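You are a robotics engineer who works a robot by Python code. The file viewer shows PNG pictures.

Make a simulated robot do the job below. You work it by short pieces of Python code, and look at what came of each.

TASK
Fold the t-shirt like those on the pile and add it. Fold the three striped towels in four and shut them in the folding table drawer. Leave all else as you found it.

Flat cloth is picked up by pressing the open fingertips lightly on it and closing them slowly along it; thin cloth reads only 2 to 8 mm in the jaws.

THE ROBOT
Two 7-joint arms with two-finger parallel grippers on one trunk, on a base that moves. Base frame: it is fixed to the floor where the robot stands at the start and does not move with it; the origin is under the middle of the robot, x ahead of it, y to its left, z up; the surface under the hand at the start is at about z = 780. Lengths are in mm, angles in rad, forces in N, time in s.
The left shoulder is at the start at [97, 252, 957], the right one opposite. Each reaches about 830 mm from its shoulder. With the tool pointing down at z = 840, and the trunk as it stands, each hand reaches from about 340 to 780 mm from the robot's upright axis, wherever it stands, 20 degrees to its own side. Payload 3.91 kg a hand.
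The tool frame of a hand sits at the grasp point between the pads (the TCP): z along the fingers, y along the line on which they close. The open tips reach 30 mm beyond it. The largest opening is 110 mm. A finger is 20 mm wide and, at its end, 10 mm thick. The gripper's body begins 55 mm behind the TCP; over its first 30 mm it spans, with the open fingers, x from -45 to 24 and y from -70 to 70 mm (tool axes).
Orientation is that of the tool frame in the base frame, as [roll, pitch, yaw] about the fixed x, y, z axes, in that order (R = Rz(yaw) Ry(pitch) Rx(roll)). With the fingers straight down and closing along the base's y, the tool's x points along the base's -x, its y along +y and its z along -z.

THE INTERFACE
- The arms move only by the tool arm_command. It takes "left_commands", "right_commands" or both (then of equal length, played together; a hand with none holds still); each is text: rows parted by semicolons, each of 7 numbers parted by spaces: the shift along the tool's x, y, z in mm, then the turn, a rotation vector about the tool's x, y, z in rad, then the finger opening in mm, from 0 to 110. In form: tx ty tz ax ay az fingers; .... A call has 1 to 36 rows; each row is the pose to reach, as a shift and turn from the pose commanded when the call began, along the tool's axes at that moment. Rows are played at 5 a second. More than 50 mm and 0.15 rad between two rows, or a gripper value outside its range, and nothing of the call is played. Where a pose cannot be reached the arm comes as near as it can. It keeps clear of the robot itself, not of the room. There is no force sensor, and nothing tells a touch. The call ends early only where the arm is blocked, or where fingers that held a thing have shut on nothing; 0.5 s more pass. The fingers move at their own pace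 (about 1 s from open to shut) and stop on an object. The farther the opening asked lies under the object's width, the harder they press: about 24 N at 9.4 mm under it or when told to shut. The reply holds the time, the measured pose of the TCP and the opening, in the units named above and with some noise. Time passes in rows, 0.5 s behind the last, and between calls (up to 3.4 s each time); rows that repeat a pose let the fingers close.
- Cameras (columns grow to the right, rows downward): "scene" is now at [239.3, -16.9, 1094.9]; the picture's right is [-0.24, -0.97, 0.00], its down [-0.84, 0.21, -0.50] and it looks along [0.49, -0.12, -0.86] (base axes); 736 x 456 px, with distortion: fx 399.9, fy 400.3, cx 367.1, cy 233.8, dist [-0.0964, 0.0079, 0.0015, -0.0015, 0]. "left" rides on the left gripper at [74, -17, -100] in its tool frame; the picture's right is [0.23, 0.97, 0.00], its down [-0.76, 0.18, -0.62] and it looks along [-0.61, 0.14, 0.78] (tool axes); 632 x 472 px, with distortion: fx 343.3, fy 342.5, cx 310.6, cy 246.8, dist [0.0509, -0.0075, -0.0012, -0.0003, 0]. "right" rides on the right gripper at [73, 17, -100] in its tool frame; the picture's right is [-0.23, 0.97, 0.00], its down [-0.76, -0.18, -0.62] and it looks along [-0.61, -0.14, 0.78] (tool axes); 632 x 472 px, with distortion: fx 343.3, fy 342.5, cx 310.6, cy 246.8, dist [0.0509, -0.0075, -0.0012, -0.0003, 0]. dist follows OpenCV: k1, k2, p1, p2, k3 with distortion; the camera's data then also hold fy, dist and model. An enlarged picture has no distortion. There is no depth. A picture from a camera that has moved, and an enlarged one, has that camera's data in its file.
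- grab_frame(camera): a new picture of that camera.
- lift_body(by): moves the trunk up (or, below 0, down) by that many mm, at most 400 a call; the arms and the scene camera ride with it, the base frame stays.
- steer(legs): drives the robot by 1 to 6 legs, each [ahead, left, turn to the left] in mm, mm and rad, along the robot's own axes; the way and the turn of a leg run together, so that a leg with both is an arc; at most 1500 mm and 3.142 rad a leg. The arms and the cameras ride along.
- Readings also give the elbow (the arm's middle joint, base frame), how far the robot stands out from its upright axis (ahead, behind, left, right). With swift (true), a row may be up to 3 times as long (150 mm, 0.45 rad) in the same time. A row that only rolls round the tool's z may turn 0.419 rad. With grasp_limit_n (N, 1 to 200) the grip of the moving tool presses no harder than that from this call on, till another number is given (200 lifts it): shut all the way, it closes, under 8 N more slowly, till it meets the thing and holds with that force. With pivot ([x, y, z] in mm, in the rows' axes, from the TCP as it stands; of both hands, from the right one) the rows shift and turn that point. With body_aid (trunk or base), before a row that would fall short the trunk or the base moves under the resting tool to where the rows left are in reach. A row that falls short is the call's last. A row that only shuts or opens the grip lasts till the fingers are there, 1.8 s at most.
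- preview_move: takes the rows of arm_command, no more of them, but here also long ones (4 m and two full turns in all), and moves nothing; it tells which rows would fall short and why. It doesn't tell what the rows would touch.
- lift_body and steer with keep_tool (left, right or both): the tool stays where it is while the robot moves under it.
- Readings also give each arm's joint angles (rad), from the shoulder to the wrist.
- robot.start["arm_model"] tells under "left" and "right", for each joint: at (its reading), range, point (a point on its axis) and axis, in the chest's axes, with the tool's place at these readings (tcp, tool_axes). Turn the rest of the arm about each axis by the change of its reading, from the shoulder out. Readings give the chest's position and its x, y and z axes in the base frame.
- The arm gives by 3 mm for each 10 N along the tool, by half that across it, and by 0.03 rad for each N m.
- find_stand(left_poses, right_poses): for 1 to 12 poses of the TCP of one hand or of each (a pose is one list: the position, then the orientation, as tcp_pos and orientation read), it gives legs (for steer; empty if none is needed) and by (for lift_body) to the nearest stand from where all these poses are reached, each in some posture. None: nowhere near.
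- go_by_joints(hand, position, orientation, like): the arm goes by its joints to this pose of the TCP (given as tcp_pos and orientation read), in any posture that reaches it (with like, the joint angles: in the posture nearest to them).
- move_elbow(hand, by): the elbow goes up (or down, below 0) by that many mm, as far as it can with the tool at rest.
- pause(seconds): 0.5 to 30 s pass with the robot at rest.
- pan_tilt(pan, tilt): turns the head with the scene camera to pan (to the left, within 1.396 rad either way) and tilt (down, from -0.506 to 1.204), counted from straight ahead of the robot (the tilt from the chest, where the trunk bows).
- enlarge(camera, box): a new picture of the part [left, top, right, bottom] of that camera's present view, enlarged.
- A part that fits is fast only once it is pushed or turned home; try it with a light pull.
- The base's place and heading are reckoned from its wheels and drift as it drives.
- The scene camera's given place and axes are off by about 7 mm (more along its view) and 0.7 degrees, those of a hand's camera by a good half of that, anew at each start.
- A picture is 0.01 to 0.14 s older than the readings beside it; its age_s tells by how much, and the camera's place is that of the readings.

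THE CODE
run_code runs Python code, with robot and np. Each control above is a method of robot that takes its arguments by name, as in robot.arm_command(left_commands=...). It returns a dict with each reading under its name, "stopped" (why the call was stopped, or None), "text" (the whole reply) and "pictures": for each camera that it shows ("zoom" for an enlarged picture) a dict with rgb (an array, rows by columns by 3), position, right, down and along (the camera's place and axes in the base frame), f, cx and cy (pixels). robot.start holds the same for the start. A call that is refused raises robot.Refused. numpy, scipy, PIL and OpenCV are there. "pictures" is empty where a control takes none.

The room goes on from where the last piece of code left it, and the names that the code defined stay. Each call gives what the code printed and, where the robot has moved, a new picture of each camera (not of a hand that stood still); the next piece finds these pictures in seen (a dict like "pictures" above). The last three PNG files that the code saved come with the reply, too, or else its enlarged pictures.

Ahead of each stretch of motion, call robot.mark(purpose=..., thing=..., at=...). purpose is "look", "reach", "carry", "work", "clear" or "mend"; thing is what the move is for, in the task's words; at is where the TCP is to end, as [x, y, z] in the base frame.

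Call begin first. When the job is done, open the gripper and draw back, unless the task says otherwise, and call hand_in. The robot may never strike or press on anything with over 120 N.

Request:
begin()

```text
The code runs in /workdir/runs/start0.
time_s: 0.0
left_tcp_pos: [575.1, 212.0, 925.4]
left_orientation: [-3.136, 0.007, -3.138]
left_opening: 110.0
left_joint angles: [2.649, 0.648, -1.712, 1.531, 1.894, -1.686, 0.883]
left_elbow: [357.9, 429.0, 1068.0]
right_tcp_pos: [526.9, -333.2, 932.9]
right_orientation: [3.136, 0.0, 3.136]
right_opening: 110.0
right_joint angles: [2.721, 0.981, -1.733, 1.7, 1.876, -1.773, 0.735]
right_elbow: [285.1, -512.1, 1051.1]
trunk travel left (down, up): [-216.0, 298.0]
robot x, y, heading: [0.5, -1.6, -0.005]
stands out: [630.0, 320.0, 500.0, 580.0]
chest position: [81.3, 0.1, 969.7]
chest axes: [[0.7875, 0.0, -0.6163], [0.0, 1.0, 0.0], [0.6163, 0.0, 0.7875]]
head pan, tilt: [-0.241, 1.044]
at 0 s; pictures: scene, right, left
```

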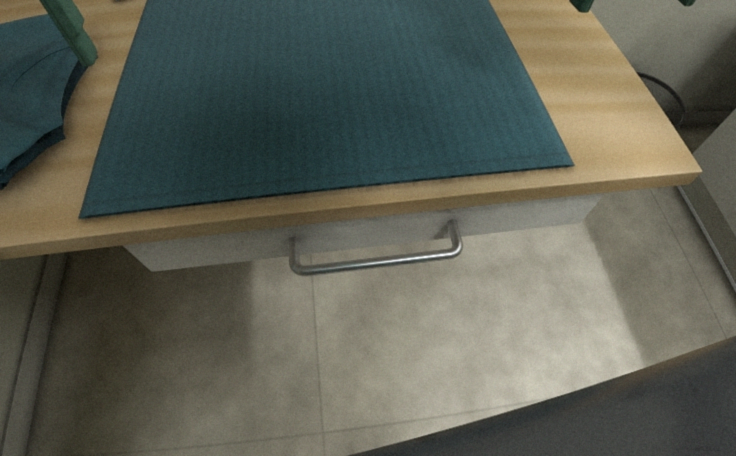

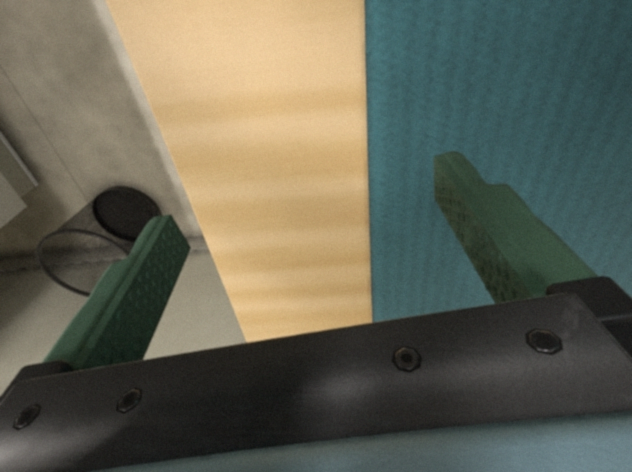

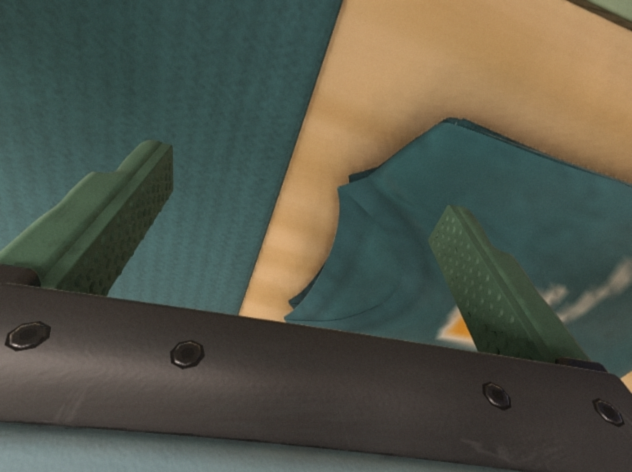

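```python
import numpy as np, cv2, pickle, os
from PIL import Image
print(robot.start.keys())
print(robot.start['arm_model'])
def save(p,name):
    Image.fromarray(p['rgb']).save(name)
robot.mark(purpose="look", thing="folding table, t-shirt, pile, towels", at=[575,212,925])
pics={}
r=robot.pan_tilt(pan=0.0,tilt=0.45)
print(r['text'])
print(r.keys(), r['pictures'].keys())
```

```text
dict_keys(['stopped', 'text', 'time_s', 'left_tcp_pos', 'left_orientation', 'left_opening', 'left_joint angles', 'left_elbow', 'right_tcp_pos', 'right_orientation', 'right_opening', 'right_joint angles', 'right_elbow', 'trunk travel left (down, up)', 'robot x, y, heading', 'stands out', 'chest position', 'chest axes', 'head pan, tilt', 'pictures', 'arm_model'])
{'left': {'at': [2.64976, 0.64699, -1.71252, 1.52978, 1.89368, -1.68599, 0.88296], 'range': [[-1.15192, 2.96706], [-0.40143, 2.56563], [-2.56563, 2.56563], [0.03491, 2.51327], [-2.86234, 2.86234], [-2.00713, 2.00713], [-3.00197, 3.00197]], 'point': [[20.0, 182.0, 0.0], [20.0, 252.0, 0.0], [57.6, 312.2, 70.2], [157.6, 428.9, 247.8], [209.8, 372.8, 316.3], [297.8, 213.1, 418.2], [332.1, 212.7, 375.1]], 'axis': [[0.0, -1.0, 0.0], [-0.8815, 0.0, 0.4722], [-0.3768, -0.6028, -0.7033], [0.8324, 0.1127, -0.5426], [-0.4214, 0.7646, -0.4877], [-0.6054, -0.6376, -0.4764], [-0.6222, 0.0059, 0.7828]], 'slides': [False, False, False, False, False, False, False], 'tcp': [416.1, 211.9, 269.5], 'tool_axes': [[-0.7828, -0.0034, -0.6222], [0.001, 1.0, -0.0068], [0.6222, -0.0059, -0.7828]]}, 'right': {'at': [2.72184, 0.98088, -1.73329, 1.70047, 1.87536, -1.77395, 0.73409], 'range': [[-1.15192, 2.96706], [-0.40143, 2.56563], [-2.56563, 2.56563], [0.03491, 2.51327], [-2.86234, 2.86234], [-2.00713, 2.00713], [-3.00197, 3.00197]], 'point': [[20.0, -182.0, 0.0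], [20.0, -252.0, 0.0], [42.6, -335.0, 50.7], [109.9, -512.1, 189.5], [162.6, -470.6, 267.4], [256.3, -334.5, 395.2], [290.2, -334.2, 351.8]], 'axis': [[0.0, -1.0, 0.0], [0.9132, 0.0, -0.4075], [0.2267, -0.831, 0.508], [-0.8464, 0.09, 0.5249], [0.4486, 0.6518, 0.6115], [0.5277, -0.7454, 0.4073], [0.616, 0.0056, -0.7878]], 'slides': [False, False, False, False, False, False, False], 'tcp': [373.4, -333.4, 245.5], 'tool_axes': [[-0.7878, 0.0044, -0.616], [0.0, 1.0, 0.0071], [0.616, 0.0056, -0.7878]]}}
time_s: 1.4
left_tcp_pos: [575.1, 212.0, 925.4]
left_orientation: [-3.136, 0.007, -3.138]
left_opening: 110.0
left_joint angles: [2.649, 0.648, -1.712, 1.531, 1.894, -1.686, 0.883]
left_elbow: [357.9, 429.0, 1068.0]
right_tcp_pos: [526.9, -333.2, 932.9]
right_orientation: [3.136, 0.0, 3.136]
right_opening: 110.0
right_joint angles: [2.721, 0.981, -1.733, 1.7, 1.876, -1.773, 0.735]
right_elbow: [285.1, -512.1, 1051.1]
trunk travel left (down, up): [-216.0, 298.0]
robot x, y, heading: [0.5, -1.6, -0.005]
stands out: [630.0, 320.0, 500.0, 580.0]
chest position: [81.3, 0.1, 969.7]
chest axes: [[0.7875, 0.0, -0.6163], [0.0, 1.0, 0.0], [0.6163, 0.0, 0.7875]]
head pan, tilt: [0.002, 0.45]
dict_keys(['stopped', 'text', 'time_s', 'left_tcp_pos', 'left_orientation', 'left_opening', 'left_joint angles', 'left_elbow', 'right_tcp_pos', 'right_orientation', 'right_opening', 'right_joint angles', 'right_elbow', 'trunk travel left (down, up)', 'robot x, y, heading', 'stands out', 'chest position', 'chest axes', 'head pan, tilt', 'pictures']) dict_keys([])
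at 1 s; pictures: scene
```

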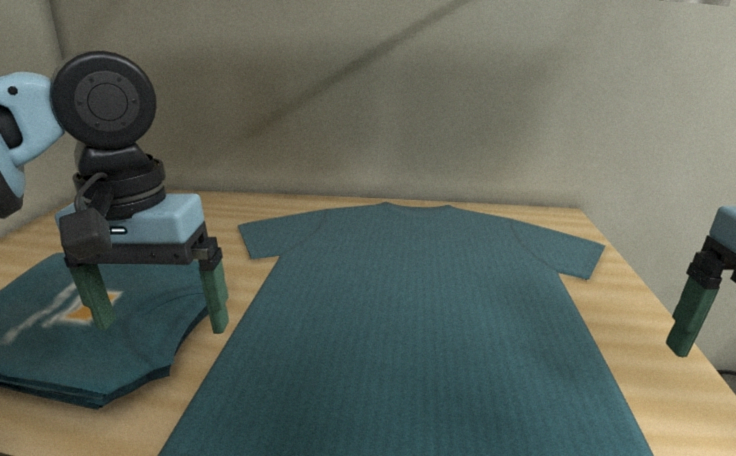

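```python
pics['s0']=seen['scene']
pics['start']=robot.start['pictures']
print({k:v for k,v in seen['scene'].items() if k!='rgb'})
robot.pan_tilt(pan=0.9,tilt=0.5)
p=robot.grab_frame(camera='scene')['pictures']['scene']; pics['s1']=p; save(p,'s1.png')
robot.pan_tilt(pan=-1.1,tilt=0.45)
p=robot.grab_frame(camera='scene')['pictures']['scene']; pics['s2']=p
```

```text
{'position': array([2.696e+02, 2.000e-01, 1.147e+03]), 'right': array([ 0.0016, -1.    ,  0.    ]), 'down': array([-4.347e-01, -7.000e-04, -9.006e-01]), 'along': array([ 0.9006,  0.0015, -0.4347]), 'f': 399.9, 'cx': 367.1, 'cy': 233.8, 'fy': 400.3, 'dist': array([-0.0964,  0.0079,  0.0015, -0.0015,  0.    ]), 'model': 'radial', 'age_s': 0.018}
at 5 s; pictures: scene, s1.png
```

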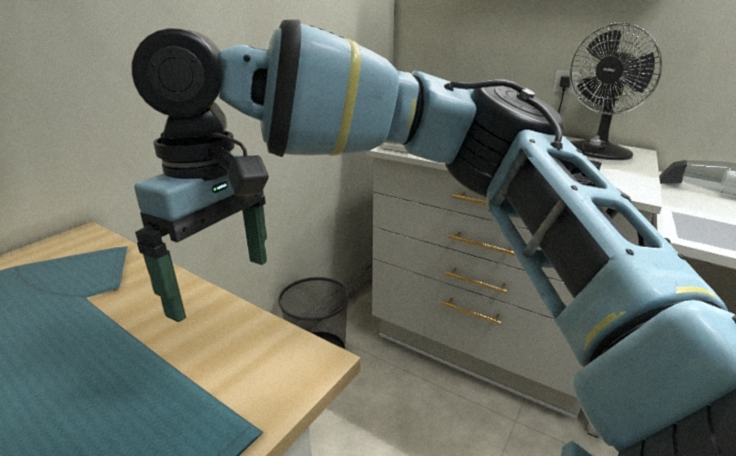

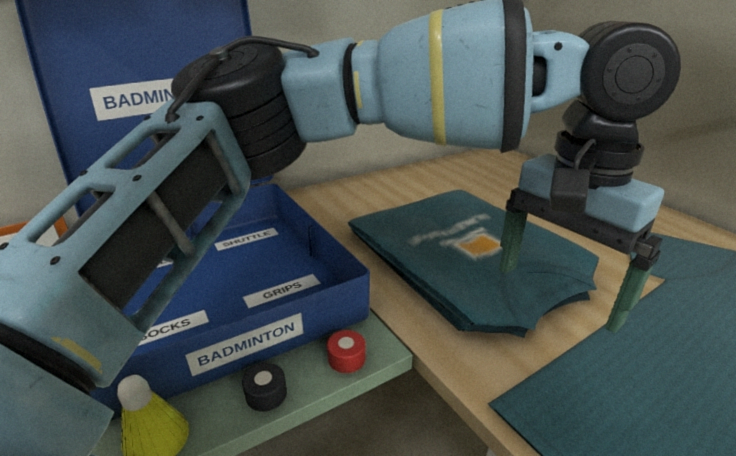

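```python
robot.pan_tilt(pan=-1.39,tilt=0.3)
p=robot.grab_frame(camera='scene')['pictures']['scene']; pics['s3']=p; save(p,'s3.png')
robot.pan_tilt(pan=1.39,tilt=0.3)
p=robot.grab_frame(camera='scene')['pictures']['scene']; pics['s4']=p
```

```text
at 9 s; pictures: scene, s3.png
```

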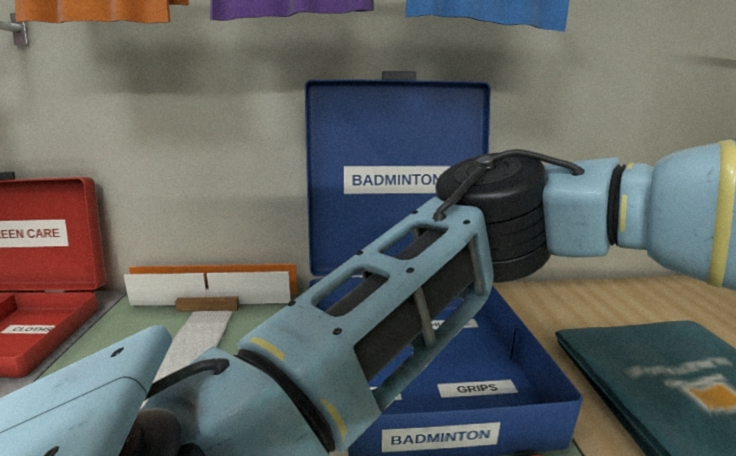

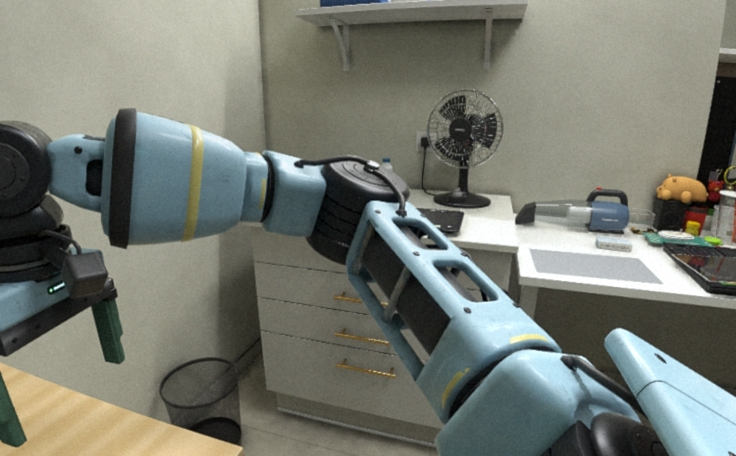

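```python
robot.pan_tilt(pan=1.39,tilt=-0.25)
p=robot.grab_frame(camera='scene')['pictures']['scene']; pics['s5']=p
print({k:v for k,v in p.items() if k!='rgb'})
```

```text
{'position': array([ 186.3,   87.6, 1215.5]), 'right': array([ 0.9838, -0.1795,  0.    ]), 'down': array([ 0.0442,  0.2421, -0.9692]), 'along': array([0.174 , 0.9535, 0.2461]), 'f': 399.9, 'cx': 367.1, 'cy': 233.8, 'fy': 400.3, 'dist': array([-0.0964,  0.0079,  0.0015, -0.0015,  0.    ]), 'model': 'radial', 'age_s': 0.031}
at 11 s; pictures: scene
```

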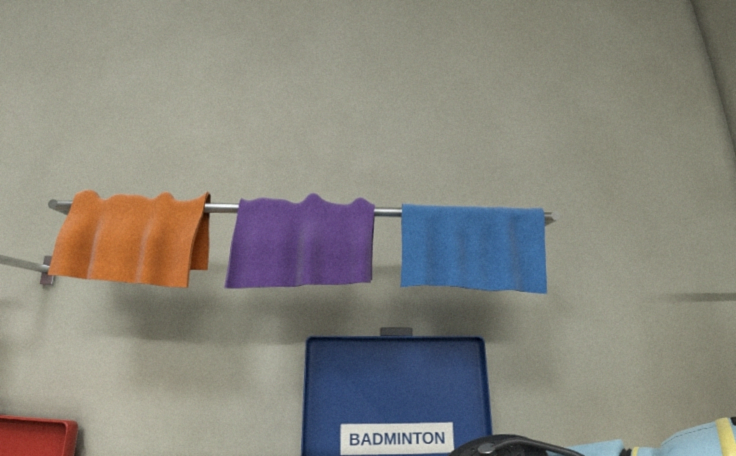

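```python
r=robot.enlarge(camera='scene',box=[20,150,300,320])
r=robot.enlarge(camera='scene',box=[290,150,570,320])
```

```text
at 11 s; pictures: 017_zoom.png, 018_zoom.png
```

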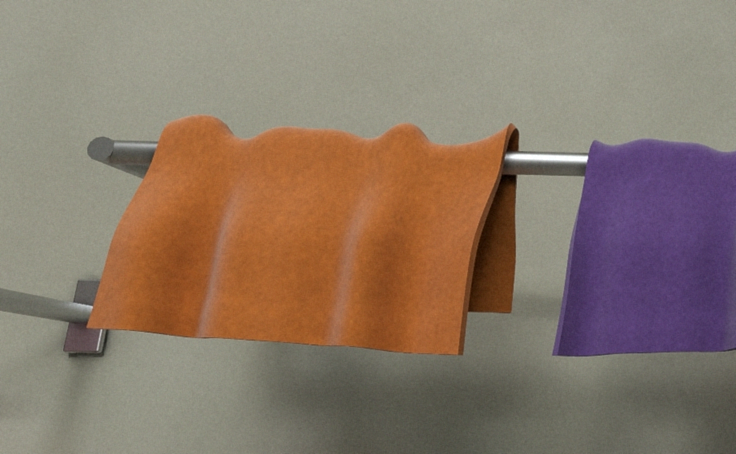

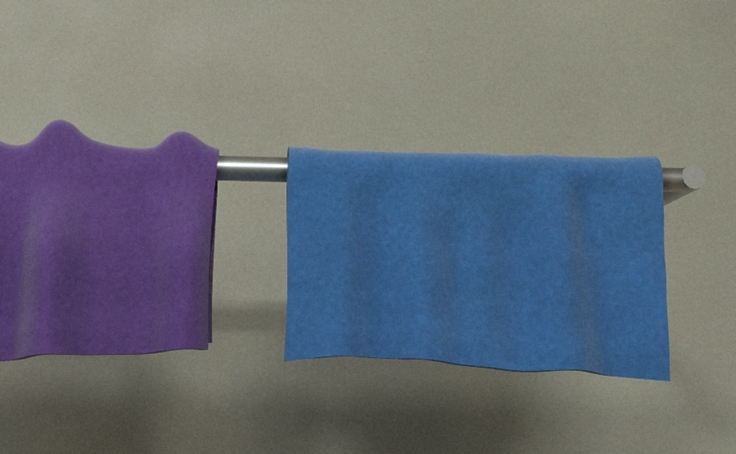

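```python
src = r'''
import numpy as np, cv2
from PIL import Image
from scipy.spatial.transform import Rotation as Rot
def camK(p):
    K=np.array([[p['f'],0,p['cx']],[0,p.get('fy',p['f']) or p['f'],p['cy']],[0,0,1.]])
    d=p.get('dist',None)
    d=np.zeros(5) if d is None else np.array(d,float)
    return K,d
def camR(p):
    return np.array([p['right'],p['down'],p['along']],float)
def ray(p,u,v):
    K,d=camK(p)
    x=cv2.undistortPointsIter(np.array([[[u,v]]],float),K,d,None,None,(3,100,1e-9))[0,0]
    r=camR(p).T@np.array([x[0],x[1],1.]); return np.array(p['position'],float), r/np.linalg.norm(r)
def onz(p,u,v,z):
    o,r=ray(p,u,v); return o+r*(z-o[2])/r[2]
def onplane(p,u,v,pt,n):
    o,r=ray(p,u,v); n=np.array(n,float); return o+r*((np.array(pt)-o)@n)/(r@n)
def proj(p,P):
    P=np.atleast_2d(np.array(P,float)); K,d=camK(p)
    c=(P-np.array(p['position']))@camR(p).T
    x=c[:,0]/c[:,2]; y=c[:,1]/c[:,2]; r2=x*x+y*y
    k=1+d[0]*r2+d[1]*r2*r2+d[4]*r2**3
    xd=x*k+2*d[2]*x*y+d[3]*(r2+2*x*x); yd=y*k+d[2]*(r2+2*y*y)+2*d[3]*x*y
    uv=np.stack([K[0,0]*xd+K[0,2],K[1,1]*yd+K[1,2]],1)
    uv[(c[:,2]<=1)|(r2>2.2)]=-1e4
    return uv
def tri(obs):
    A=np.zeros((3,3));b=np.zeros(3);rs=[]
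    for p,u,v in obs:
        o,r=ray(p,u,v);M=np.eye(3)-np.outer(r,r);A+=M;b+=M@o;rs.append((o,M))
    X=np.linalg.solve(A,b)
    return X,[round(float(np.linalg.norm(M@(X-o))),1) for o,M in rs]
def ortho(ps,x0,x1,y0,y1,z,s=1.0,name=None,grid=100,gain=1.0):
    # up = +x, left = +y
    if isinstance(ps,dict): ps=[ps]
    H=int((x1-x0)*s);W=int((y1-y0)*s)
    X=x1-(np.arange(H)+.5)/s;Y=y1-(np.arange(W)+.5)/s
    XX,YY=np.meshgrid(X,Y,indexing='ij')
    P=np.stack([XX.ravel(),YY.ravel(),np.full(XX.size,z)],1)
    out=np.zeros((H,W,3),np.uint8)
    for p in ps[::-1]:
        uv=proj(p,P).astype(np.float32).reshape(H,W,2)
        im=cv2.remap(p['rgb'],uv[...,0],uv[...,1],cv2.INTER_CUBIC)
        h,w=p['rgb'].shape[:2]
        m=(uv[...,0]>=0)&(uv[...,0]<=w-1)&(uv[...,1]>=0)&(uv[...,1]<=h-1)
        out[m]=im[m]
    out=np.clip(out.astype(float)*gain,0,255).astype(np.uint8)
    if grid:
        ov=out.copy()
        for x in np.arange(np.ceil(x0/grid)*grid,x1,grid):
            r=int((x1-x)*s);cv2.line(ov,(0,r),(W,r),(255,255,255),1)
        for y in np.arange(np.ceil(y0/grid)*grid,y1,grid):
            c=int((y1-y)*s);cv2.line(ov,(c,0),(c,H),(255,255,255),1)
        out=cv2.addWeighted(out,.75,ov,.25,0)
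        for x in np.arange(np.ceil(x0/grid)*grid,x1,grid):
            r=int((x1-x)*s);cv2.putText(out,str(int(x)),(2,r-2),0,.4,(255,255,0),1,cv2.LINE_AA)
        for y in np.arange(np.ceil(y0/grid)*grid,y1,grid):
            c=int((y1-y)*s);cv2.putText(out,str(int(y)),(c+2,12),0,.4,(255,255,0),1,cv2.LINE_AA)
    if name: Image.fromarray(out).save(name)
    return out
'''
open('helpers.py','w').write(src); exec(src)
np.set_printoptions(precision=1,suppress=True)
ortho([pics['s0'],pics['start']['scene'],pics['s1'],pics['s2']],300,1300,-550,850,780,s=0.8,name='o.png',gain=1.4)
```

```text
at 11 s; pictures: o.png
```

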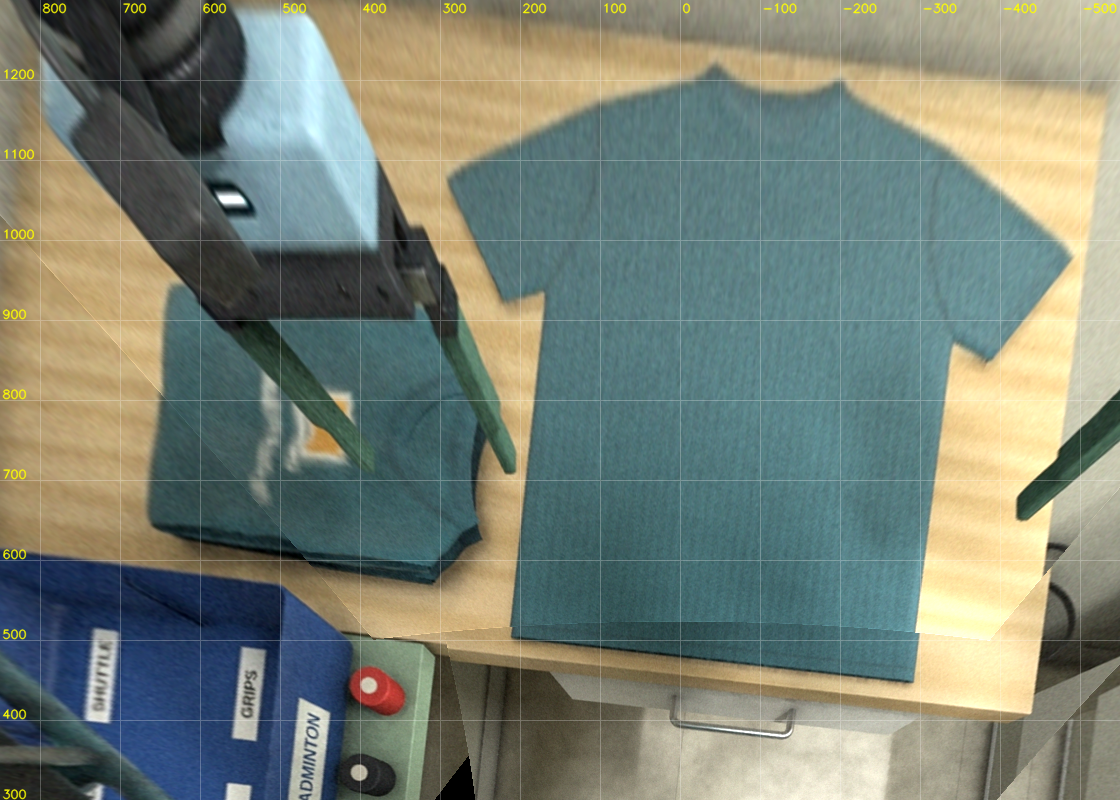

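```python
robot.mark(purpose="look", thing="pile of folded t-shirts", at=[575,212,925])
robot.pan_tilt(pan=0.6,tilt=0.6)
p=robot.grab_frame(camera='scene')['pictures']['scene']; pics['s6']=p
uv=proj(p,[[620,660,800],[900,640,800],[580,250,790],[880,230,790]]);print(uv)
x0,y0=uv.min(0)-25;x1,y1=uv.max(0)+35
z=robot.enlarge(camera='scene',box=[int(x0),int(y0),int(x1),int(y1)])['pictures']['zoom'];pics['z6']=z
print({k:v for k,v in z.items() if k!='rgb'})
```

```text
[[208.3 183.7]
 [315.7 138.7]
 [386.3 285. ]
 [485.  195.6]]
{'position': array([ 248.9,   53.7, 1132.3]), 'right': array([ 0.6, -0.8,  0. ]), 'down': array([-0.5, -0.3, -0.8]), 'along': array([ 0.7,  0.5, -0.6]), 'f': 851.6, 'cx': 403.6, 'cy': 266.1, 'age_s': 0.035}
at 12 s; pictures: scene, 021_zoom.png
```

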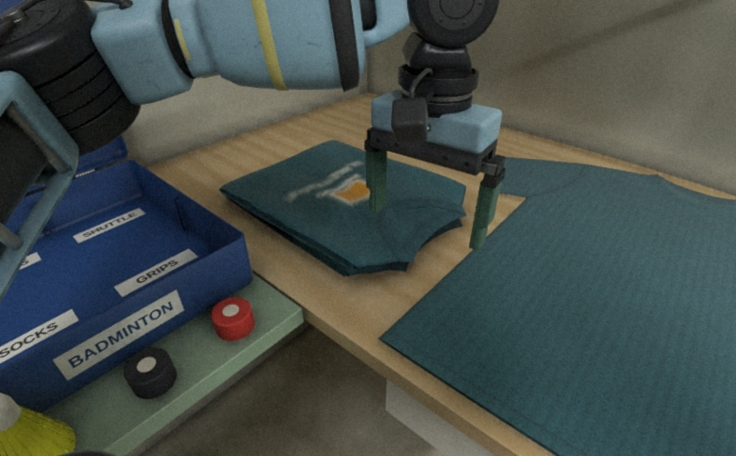

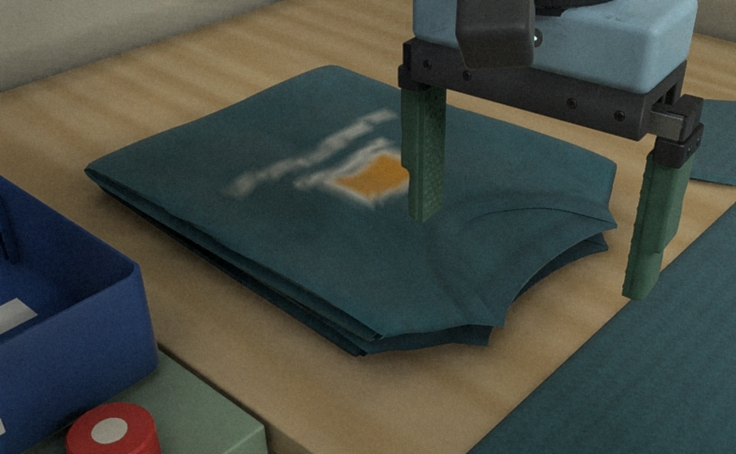

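```python
L0=pics['start']['left'];z6=pics['z6']
for a,b in [((447,120),(381,337)),((339,186),(503,326)),((286,319),(615,226))]:
    print(tri([(L0,*a),(z6,*b)]))
for a,b in [((458,118),(358,356)),((350,176),(488,345)),((289,302),(607,248))]:
    print('low',tri([(L0,*a),(z6,*b)]))
for z in (800,810,820):
    print(z,[onz(z6,*b,z)[:2] for b in [(381,337),(503,326),(615,226),(615,163),(332,64),(85,171)]])
# shirt corner seen from several scene poses
print(tri([(pics['start']['scene'],80,217),(pics['s1'],489,403),(pics['s6'],380,339)]))
print(tri([(pics['start']['scene'],574,166),(pics['s2'],263,432)]))
r=robot.enlarge(camera='left',box=[240,80,632,372])
r=robot.enlarge(camera='scene',box=[320,200,480,300])
r=robot.enlarge(camera='scene',box=[205,160,365,260])
```

```text
(array([550.6, 279. , 827.6]), [3.4, 3.4])
(array([613.4, 235. , 812.4]), [4.1, 4.1])
(array([786. , 231.1, 794.7]), [2.7, 2.7])
low (array([554. , 297.6, 801.7]), [2.4, 2.4])
low (array([613. , 244.2, 793.9]), [4.3, 4.3])
low (array([774. , 230.9, 781.6]), [3.0, 3.0])
800 [array([578. , 295.3]), array([629.9, 238.5]), array([781.5, 227.6]), array([876.1, 267.2]), array([919.2, 603.1]), array([616.1, 622.8])]
810 [array([568.1, 288. ]), array([618.5, 232.9]), array([765.5, 222.3]), array([857.2, 260.8]), array([899. , 586.5]), array([605.1, 605.7])]
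820 [array([558.2, 280.7]), array([607. , 227.4]), array([749.5, 217.1]), array([838.4, 254.4]), array([878.9, 570. ]), array([594. , 588.6])]
(array([521.8, 222.5, 761.4]), [1.8, 1.7, 1.0])
(array([ 437.1, -282.4,  789.5]), [1.9, 1.9])
at 12 s; pictures: 023_zoom.png, 024_zoom.png, 025_zoom.png
```

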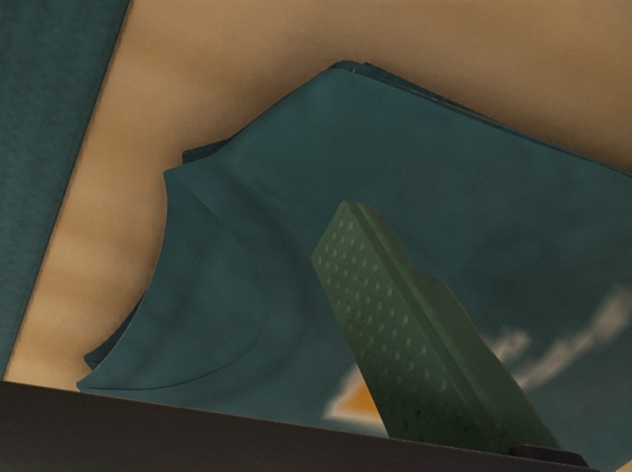

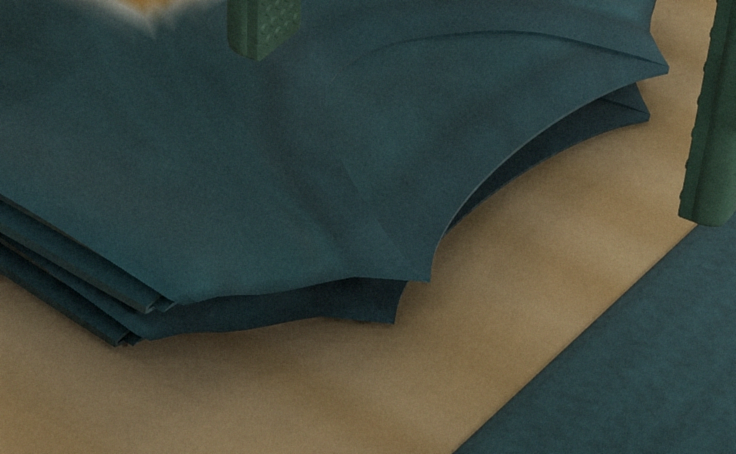

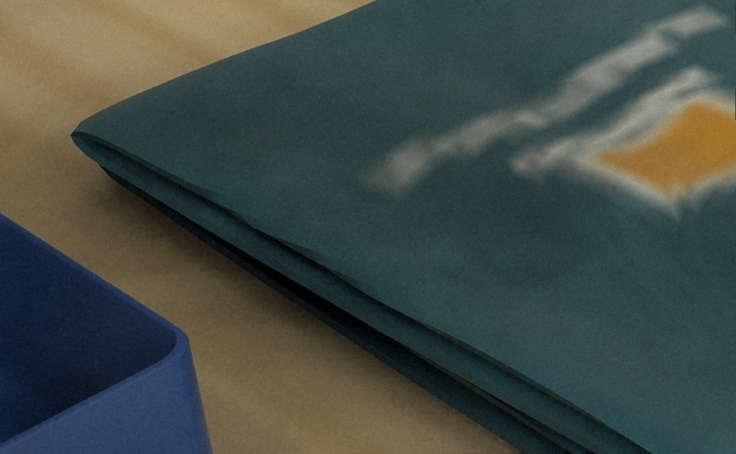

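```python
src2 = r'''
from scipy.optimize import least_squares
AM=robot.start['arm_model']
def rpy2R(o): return Rot.from_euler('xyz',o).as_matrix()
def R2rpy(R): return Rot.from_matrix(R).as_euler('xyz')
def _rot(a,t):
    K=np.array([[0,-a[2],a[1]],[a[2],0,-a[0]],[-a[1],a[0],0]]);return np.eye(3)+np.sin(t)*K+(1-np.cos(t))*K@K
_AM={h:dict(at=np.array(AM[h]['at']),pt=np.array(AM[h]['point']),ax=np.array(AM[h]['axis'])/np.linalg.norm(AM[h]['axis'],axis=1)[:,None],rng=np.array(AM[h]['range']),tcp=np.array(AM[h]['tcp']),R=Rot.from_matrix(np.array(AM[h]['tool_axes']).T).as_matrix()) for h in ('left','right')}
def fk(h,q,full=False):
    m=_AM[h];R=np.eye(3);t=np.zeros(3);pts=[];axs=[]
    for i in range(7):
        pts.append(R@m['pt'][i]+t);axs.append(R@m['ax'][i])
        Ri=_rot(m['ax'][i],q[i]-m['at'][i]);ti=m['pt'][i]-Ri@m['pt'][i]
        t=R@ti+t;R=R@Ri
    if full: return R@m['tcp']+t,R@m['R'],np.array(pts),np.array(axs)
    return R@m['tcp']+t,R@m['R']
def chest_of(r): return np.array(r['chest position'],float),Rot.from_matrix(np.array(r['chest axes'],float).T).as_matrix()
def ik(h,P,R,chest,q0,iters=60):
    cp,cR=chest;Pc=cR.T@(np.array(P)-cp);Rc=cR.T@R;q=np.array(q0,float);rng=_AM[h]['rng']
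    for it in range(iters):
        p,r,pts,axs=fk(h,q,True)
        e=np.r_[(Pc-p)/300,Rot.from_matrix(Rc@r.T).as_rotvec()]
        if np.linalg.norm(e)<1e-3: break
        J=np.vstack([np.cross(axs,p-pts).T/300,axs.T])
        w=np.ones(7)
        for k in range(3):
            Jw=J*w;dq=w*(Jw.T@np.linalg.solve(Jw@Jw.T+0.002*np.eye(6),e))
            bad=((q<=rng[:,0]+.031)&(dq<0))|((q>=rng[:,1]-.031)&(dq>0))
            if not bad.any():break
            w[bad]=0
        n=np.abs(dq).max()
        if n>.3:dq*=.3/n
        q=np.clip(q+dq,rng[:,0]+.03,rng[:,1]-.03)
    p,r,pts,axs=fk(h,q,True)
    return q,np.linalg.norm(Pc-p),np.linalg.norm(Rot.from_matrix(Rc@r.T).as_rotvec()),(cR@pts.T).T+cp
def Rz(a): return _rot(np.array([0,0,1.]),a)
RD=np.diag([-1.,1,-1])
def toolR(yaw=0,tilt=0,tdir=None):
    # fingers down, closing along y turned by yaw; then the fingertips swing by tilt toward heading tdir
    if tdir is None: tdir=yaw
    ax=np.array([np.sin(tdir),-np.cos(tdir),0])
    return _rot(ax,tilt)@Rz(yaw)@RD
'''
open('helpers2.py','w').write(src2); exec(src2)
st=robot.start
ch=chest_of(st)
for h in ('left','right'):
    p,R,pts,axs=fk(h,st[h+'_joint angles'],True)
    print(ch[1]@p+ch[0], (ch[1]@pts.T).T+ch[0])
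print(toolR(0,0.5)[:,2])
for x in (800,900,1000,1100,1200):
    for t in (0,0.5,0.9):
        r=robot.find_stand(left_poses=[[x,150,800,*R2rpy(toolR(0,t))]])
        print(x,t,r['text'][:200])
```

```text
[574.8 212.1 925.2] [[  97.1  182.1  957.4]
 [  97.1  252.1  957.4]
 [ 169.9  312.4  989.4]
 [ 358.   429.3 1067.5]
 [ 441.4  373.2 1089.2]
 [ 573.4  213.4 1115.2]
 [ 573.8  213.  1060.1]]
[ 526.8 -333.2  932.7] [[  97.1 -181.9  957.4]
 [  97.1 -251.9  957.4]
 [ 146.1 -334.9  983.3]
 [ 284.7 -512.  1051. ]
 [ 374.2 -470.6 1079.9]
 [ 526.9 -334.6 1122.7]
 [ 526.8 -334.2 1067.7]]
[ 0.5  0.  -0.9]
800 0 legs: [[225.0, 0.0, 0.0]]
by: 0.0
800 0.5 legs: [[150.0, 0.0, 0.0]]
by: 0.0
800 0.9 legs: [[75.0, 0.0, 0.0]]
by: 0.0
900 0 legs: [[300.0, 0.0, 0.0]]
by: 0.0
900 0.5 legs: [[225.0, 0.0, 0.0]]
by: 0.0
900 0.9 legs: [[150.0, 0.0, 0.0]]
by: 0.0
1000 0 legs: [[300.0, 75.0, 0.0], [0.0, 0.0, -0.524]]
by: 0.0
1000 0.5 legs: [[300.0, -75.0, 0.0]]
by: 0.0
1000 0.9 legs: [[300.0, 0.0, 0.0]]
by: 0.0
1100 0 legs: [[375.0, -75.0, 0.0], [0.0, 0.0, -0.262]]
by: 100.0
1100 0.5 legs: [[300.0, 75.0, 0.0], [0.0, 0.0, -0.524]]
by: 0.0
1100 0.9 legs: [[300.0, 0.0, 0.0], [0.0, 0.0, -0.262]]
by: 0.0
1200 0 legs: None
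by: None
1200 0.5 legs: [[375.0, -75.0, 0.0], [0.0, 0.0, -0.262]]
by: 100.0
1200 0.9 legs: [[300.0, 75.0, 0.0], [0.0, 0.0, -0.524]]
by: 0.0
at 12 s; pictures: scene
```

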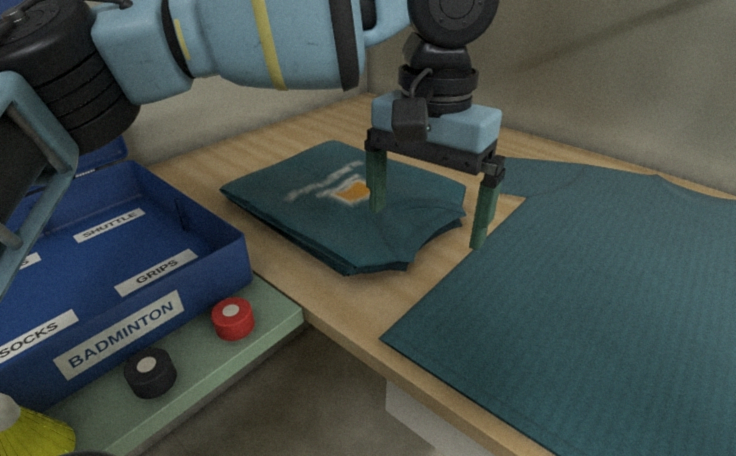

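```python
import time; print(os.cpu_count())
R0=pics['start']['right'];S0=pics['start']['scene']
for z in (760,770,780,790):
    print(z,'L',onz(L0,343,0,z)[:2],onz(L0,240,316,z)[:2],'R',onz(R0,365,0,z)[:2],onz(R0,373,322,z)[:2],'Redge',onz(R0,106,0,z)[:2],onz(R0,246,342,z)[:2])
    print('   S',onz(S0,80,217,z)[:2],onz(S0,147,0,z)[:2],onz(S0,574,166,z)[:2],onz(S0,488,0,z)[:2],'edge',onz(S0,702,172,z)[:2],onz(S0,596,14,z)[:2],onz(S0,0,248,z)[:2])
s0=pics['s0']
for z in (780,):
    print([onz(s0,*a,z)[:2] for a in [(238,226),(249,259),(279,256),(328,209),(386,202),(449,206),(513,221),(605,245),(590,280),(559,273),(582,208),(160,455),(653,455)]])
for t in (0,0.4):
  for x in (450,500,550):
    for y in (100,200,300):
        r=robot.find_stand(left_poses=[[x-300,y,800,*R2rpy(toolR(0,-t))]]);print(t,x-300,y,r['legs'],r['by'])
```

```text
2
760 L [514.7 215.6] [832.4 184.4] R [ 478.4 -285.4] [ 798.6 -318.7] Redge [ 442.  -444.7] [ 799.4 -483.5]
   S [520.7 223.4] [945.2 179.9] [ 458.7 -308.7] [ 798.9 -352.1] edge [ 416.9 -464.4] [ 734.7 -514.1] [503.7 309.8]
770 L [514.2 214.8] [819.9 184.8] R [ 477.5 -286.6] [ 786.  -318.6] Redge [ 442.5 -440. ] [ 786.8 -477.4]
   S [512.3 216.3] [924.1 174. ] [ 452.2 -299.9] [ 782.2 -342. ] edge [ 411.6 -451. ] [ 720.  -499.3] [495.8 300. ]
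780 L [513.7 214. ] [807.4 185.2] R [ 476.6 -287.7] [ 773.4 -318.5] Redge [ 442.9 -435.3] [ 774.1 -471.3]
   S [503.9 209.1] [903.1 168.1] [ 445.6 -291.2] [ 765.5 -332. ] edge [ 406.3 -437.7] [ 705.2 -484.4] [487.9 290.3]
790 L [513.2 213.2] [794.9 185.5] R [ 475.7 -288.8] [ 760.7 -318.4] Redge [ 443.4 -430.6] [ 761.5 -465.2]
   S [495.5 201.9] [882.  162.3] [ 439.1 -282.5] [ 748.8 -322. ] edge [ 401.  -424.3] [ 690.4 -469.6] [480.  280.5]
[array([1069.6,  288.3]), array([920.9, 223.3]), array([932.8, 168.7]), array([1168.1,   96.5]), array([1215. ,  -46.1]), array([1189. , -201.6]), array([1098.5, -333.8]), array([ 978.5, -491.9]), array([ 845.2, -390. ]), array([ 869.5, -343.3]), array([1182. , -542.6]), array([516.4, 209.7]), array([ 509.3, -293.8])]
0 150 100 [[-150.0, 0.0, 0.0]] 0.0
0 150 200 [[-75.0, 75.0, 0.0]] 200.0
0 150 300 [[-75.0, -75.0, 0.0]] -200.0
0 200 100 [] 200.0
0 200 200 [[-150.0, 0.0, 0.0]] 0.0
0 200 300 [[-150.0, 0.0, 0.0]] 0.0
0 250 100 [[-75.0, 0.0, 0.0]] 0.0
0 250 200 [] 200.0
0 250 300 [] 200.0
0.4 150 100 [] 200.0
0.4 150 200 [[-150.0, 0.0, 0.0]] 0.0
0.4 150 300 [[-150.0, 0.0, 0.0]] 0.0
0.4 200 100 [] 100.0
0.4 200 200 [[-75.0, 0.0, 0.0]] 0.0
0.4 200 300 [[-75.0, 0.0, 0.0]] 0.0
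0.4 250 100 [] 100.0
0.4 250 200 [] 100.0
0.4 250 300 [] 100.0
at 12 s; pictures: scene
```

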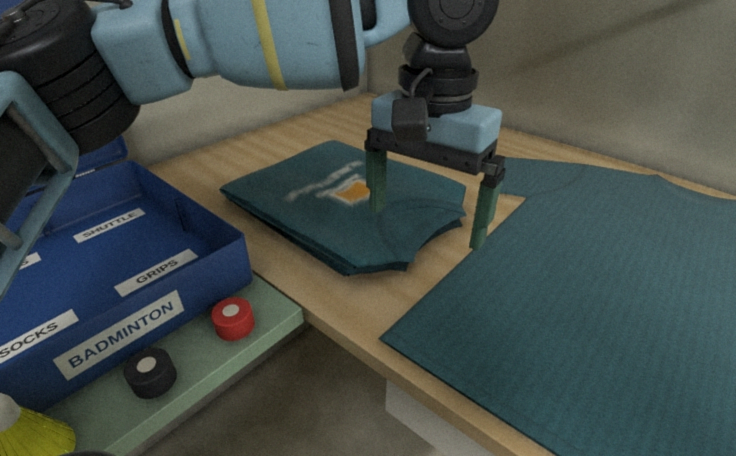

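```python
TH=-0.102; O=np.array([476.,-39.])
def SW(u,v,z): 
    return np.array([O[0]+u*np.cos(TH)-v*np.sin(TH),O[1]+u*np.sin(TH)+v*np.cos(TH),z])
def WS(P):
    d=np.array(P[:2])-O; return np.array([d[0]*np.cos(TH)+d[1]*np.sin(TH),-d[0]*np.sin(TH)+d[1]*np.cos(TH)])
def pose(P,R): return [float(x) for x in (*P,*R2rpy(R))]
import itertools
t0=time.time()
for sg in (1,-1):
  for farh in ('left','right'):
    nearh='right' if farh=='left' else 'left'
    for un,tn,tf in [(40,0,0.6),(80,-0.3,0.6),(80,0.0,0.6)]:
        far=[pose(SW(520,sg*365,805),toolR(TH,tf)),pose(SW(520,sg*142,950),toolR(TH,tf)),pose(SW(520,-sg*80,815),toolR(TH,tf))]
        near=[pose(SW(un,sg*245,808),toolR(TH,tn)),pose(SW(un,sg*142,890),toolR(TH,tn)),pose(SW(un,sg*40,815),toolR(TH,tn))]
        r=robot.find_stand(**{farh+'_poses':far,nearh+'_poses':near})
        print(sg,'far',farh,un,tn,tf,r['legs'],r['by'],round(time.time()-t0))
for u,v in [(50,262),(10,450),(66,255),(660,188),(736,318),(690,175),(736,112),(310,250),(322,450)]:
    print((u,v),onz(S0,u,v,0))
print([onz(S0,*a,450) for a in [(350,455),(735,338)]])
```

```text
1 far left 40 0 0.6 None None 0
1 far left 80 -0.3 0.6 None None 0
1 far left 80 0.0 0.6 None None 1
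1 far right 40 0 0.6 [[300.0, -75.0, 0.0], [0.0, 0.0, 1.047]] 200.0 1
1 far right 80 -0.3 0.6 None None 1
1 far right 80 0.0 0.6 None None 1
-1 far left 40 0 0.6 None None 2
-1 far left 80 -0.3 0.6 None None 2
-1 far left 80 0.0 0.6 None None 2
-1 far right 40 0 0.6 [[375.0, -375.0, 0.0], [0.0, 0.0, 1.047]] 200.0 2
-1 far right 80 -0.3 0.6 [[375.0, -375.0, 0.0], [0.0, 0.0, 1.047]] 200.0 3
-1 far right 80 0.0 0.6 [[375.0, -375.0, 0.0], [0.0, 0.0, 1.047]] 200.0 3
(50, 262) [1002.7  852.     0. ]
(10, 450) [445.  900.8   0. ]
(66, 255) [1016.1  798.9    0. ]
(660, 188) [  792.6 -1249.1     0. ]
(736, 318) [  294.4 -1210.2     0. ]
(690, 175) [  818.4 -1416.1     0. ]
(736, 112) [ 1077.4 -1912.2     0. ]
(310, 250) [844.6  16.5   0. ]
(322, 450) [287.6  85.1   0. ]
[array([251.8,   5.1, 450. ]), array([ 240.8, -692.4,  450. ])]
at 12 s; pictures: scene
```

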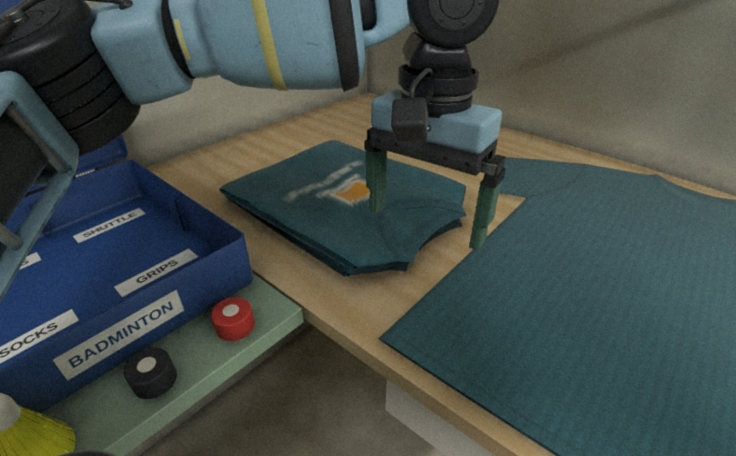

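```python
robot.mark(purpose="reach", thing="t-shirt", at=[575,212,1125])
r=robot.lift_body(by=200); print(r['text'])
r=robot.pan_tilt(pan=0.0,tilt=0.75); last=r
print(r['text'])
```

```text
time_s: 15.4
left_tcp_pos: [575.5, 212.8, 1124.2]
left_orientation: [-3.133, 0.005, -3.138]
left_opening: 110.0
left_joint angles: [2.079, 0.522, -1.154, 1.332, 1.518, -2.009, 0.813]
left_elbow: [361.0, 394.1, 1183.1]
right_tcp_pos: [526.9, -333.1, 1131.6]
right_orientation: [3.14, -0.004, 3.138]
right_opening: 110.0
right_joint angles: [2.135, 0.867, -1.225, 1.529, 1.641, -2.011, 0.696]
right_elbow: [294.1, -487.2, 1190.1]
trunk travel left (down, up): [-416.0, 98.0]
robot x, y, heading: [0.6, -1.6, -0.005]
stands out: [630.0, 280.0, 470.0, 560.0]
chest position: [42.4, 0.2, 1159.7]
chest axes: [[0.9032, 0.0, -0.4292], [0.0, 1.0, -0.0001], [0.4292, 0.0001, 0.9032]]
head pan, tilt: [0.599, 0.6]
time_s: 16.8
left_tcp_pos: [575.2, 212.4, 1125.3]
left_orientation: [-3.133, 0.007, -3.138]
left_opening: 110.0
left_joint angles: [2.08, 0.522, -1.154, 1.332, 1.52, -2.009, 0.813]
left_elbow: [361.0, 394.1, 1183.1]
right_tcp_pos: [526.5, -333.2, 1132.7]
right_orientation: [3.138, -0.002, 3.138]
right_opening: 110.0
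right_joint angles: [2.135, 0.867, -1.225, 1.529, 1.641, -2.011, 0.696]
right_elbow: [294.1, -487.2, 1190.1]
trunk travel left (down, up): [-416.0, 98.0]
robot x, y, heading: [0.5, -1.6, -0.005]
stands out: [630.0, 280.0, 470.0, 560.0]
chest position: [42.1, 0.1, 1159.8]
chest axes: [[0.9033, 0.0, -0.4289], [0.0, 1.0, 0.0], [0.4289, 0.0, 0.9033]]
head pan, tilt: [0.002, 0.749]
at 17 s; pictures: scene, right, left
```

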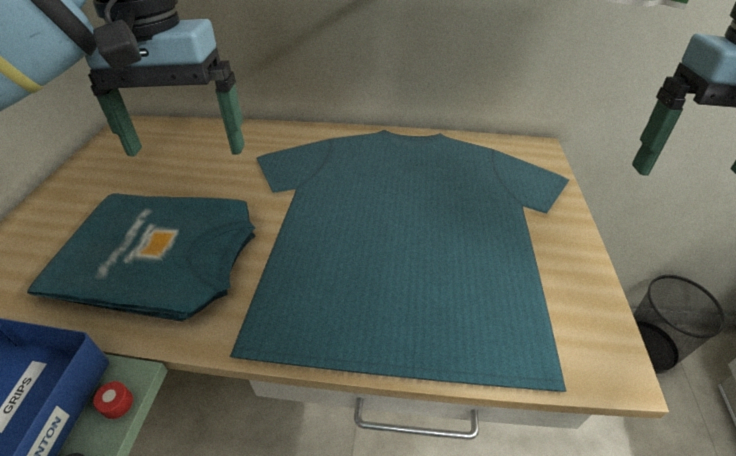

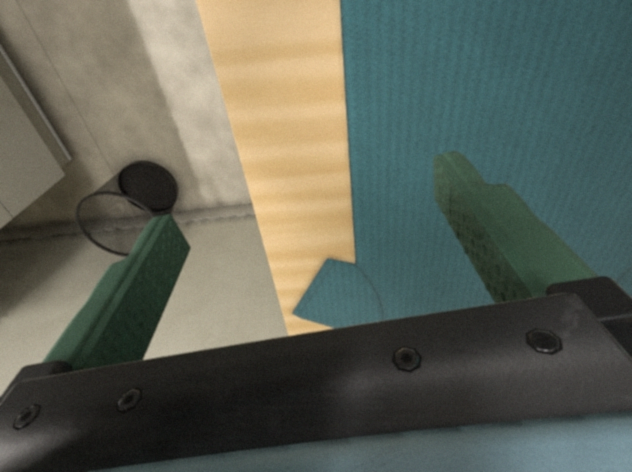

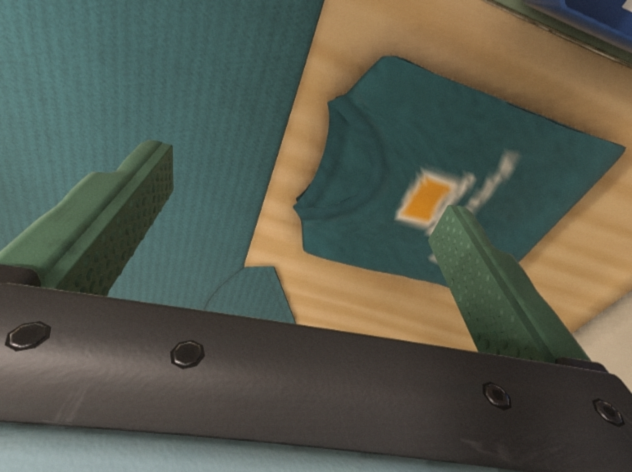

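```python
pics['h0']=seen['scene'];pics['hL']=seen['left'];pics['hR']=seen['right']
def zoom(cam,box):
    return robot.enlarge(camera=cam,box=[int(b) for b in box])['pictures']['zoom']
zs=[zoom('scene',[220,110,420,234]),zoom('scene',[400,110,600,234]),zoom('scene',[200,290,400,414]),zoom('scene',[480,320,680,444]),zoom('scene',[20,180,270,335])]
pics['hz']=zs
ortho(zs+[pics['h0']],350,1300,-560,720,782,s=0.9,name='o.png',gain=1.3)
ortho([pics['hL']],350,1300,-560,720,782,s=0.7,name='oL.png',gain=1.3)
ortho([pics['hR']],350,1300,-560,720,782,s=0.7,name='oR.png',gain=1.0)
```

```text
at 17 s; pictures: o.png, oL.png, oR.png
```

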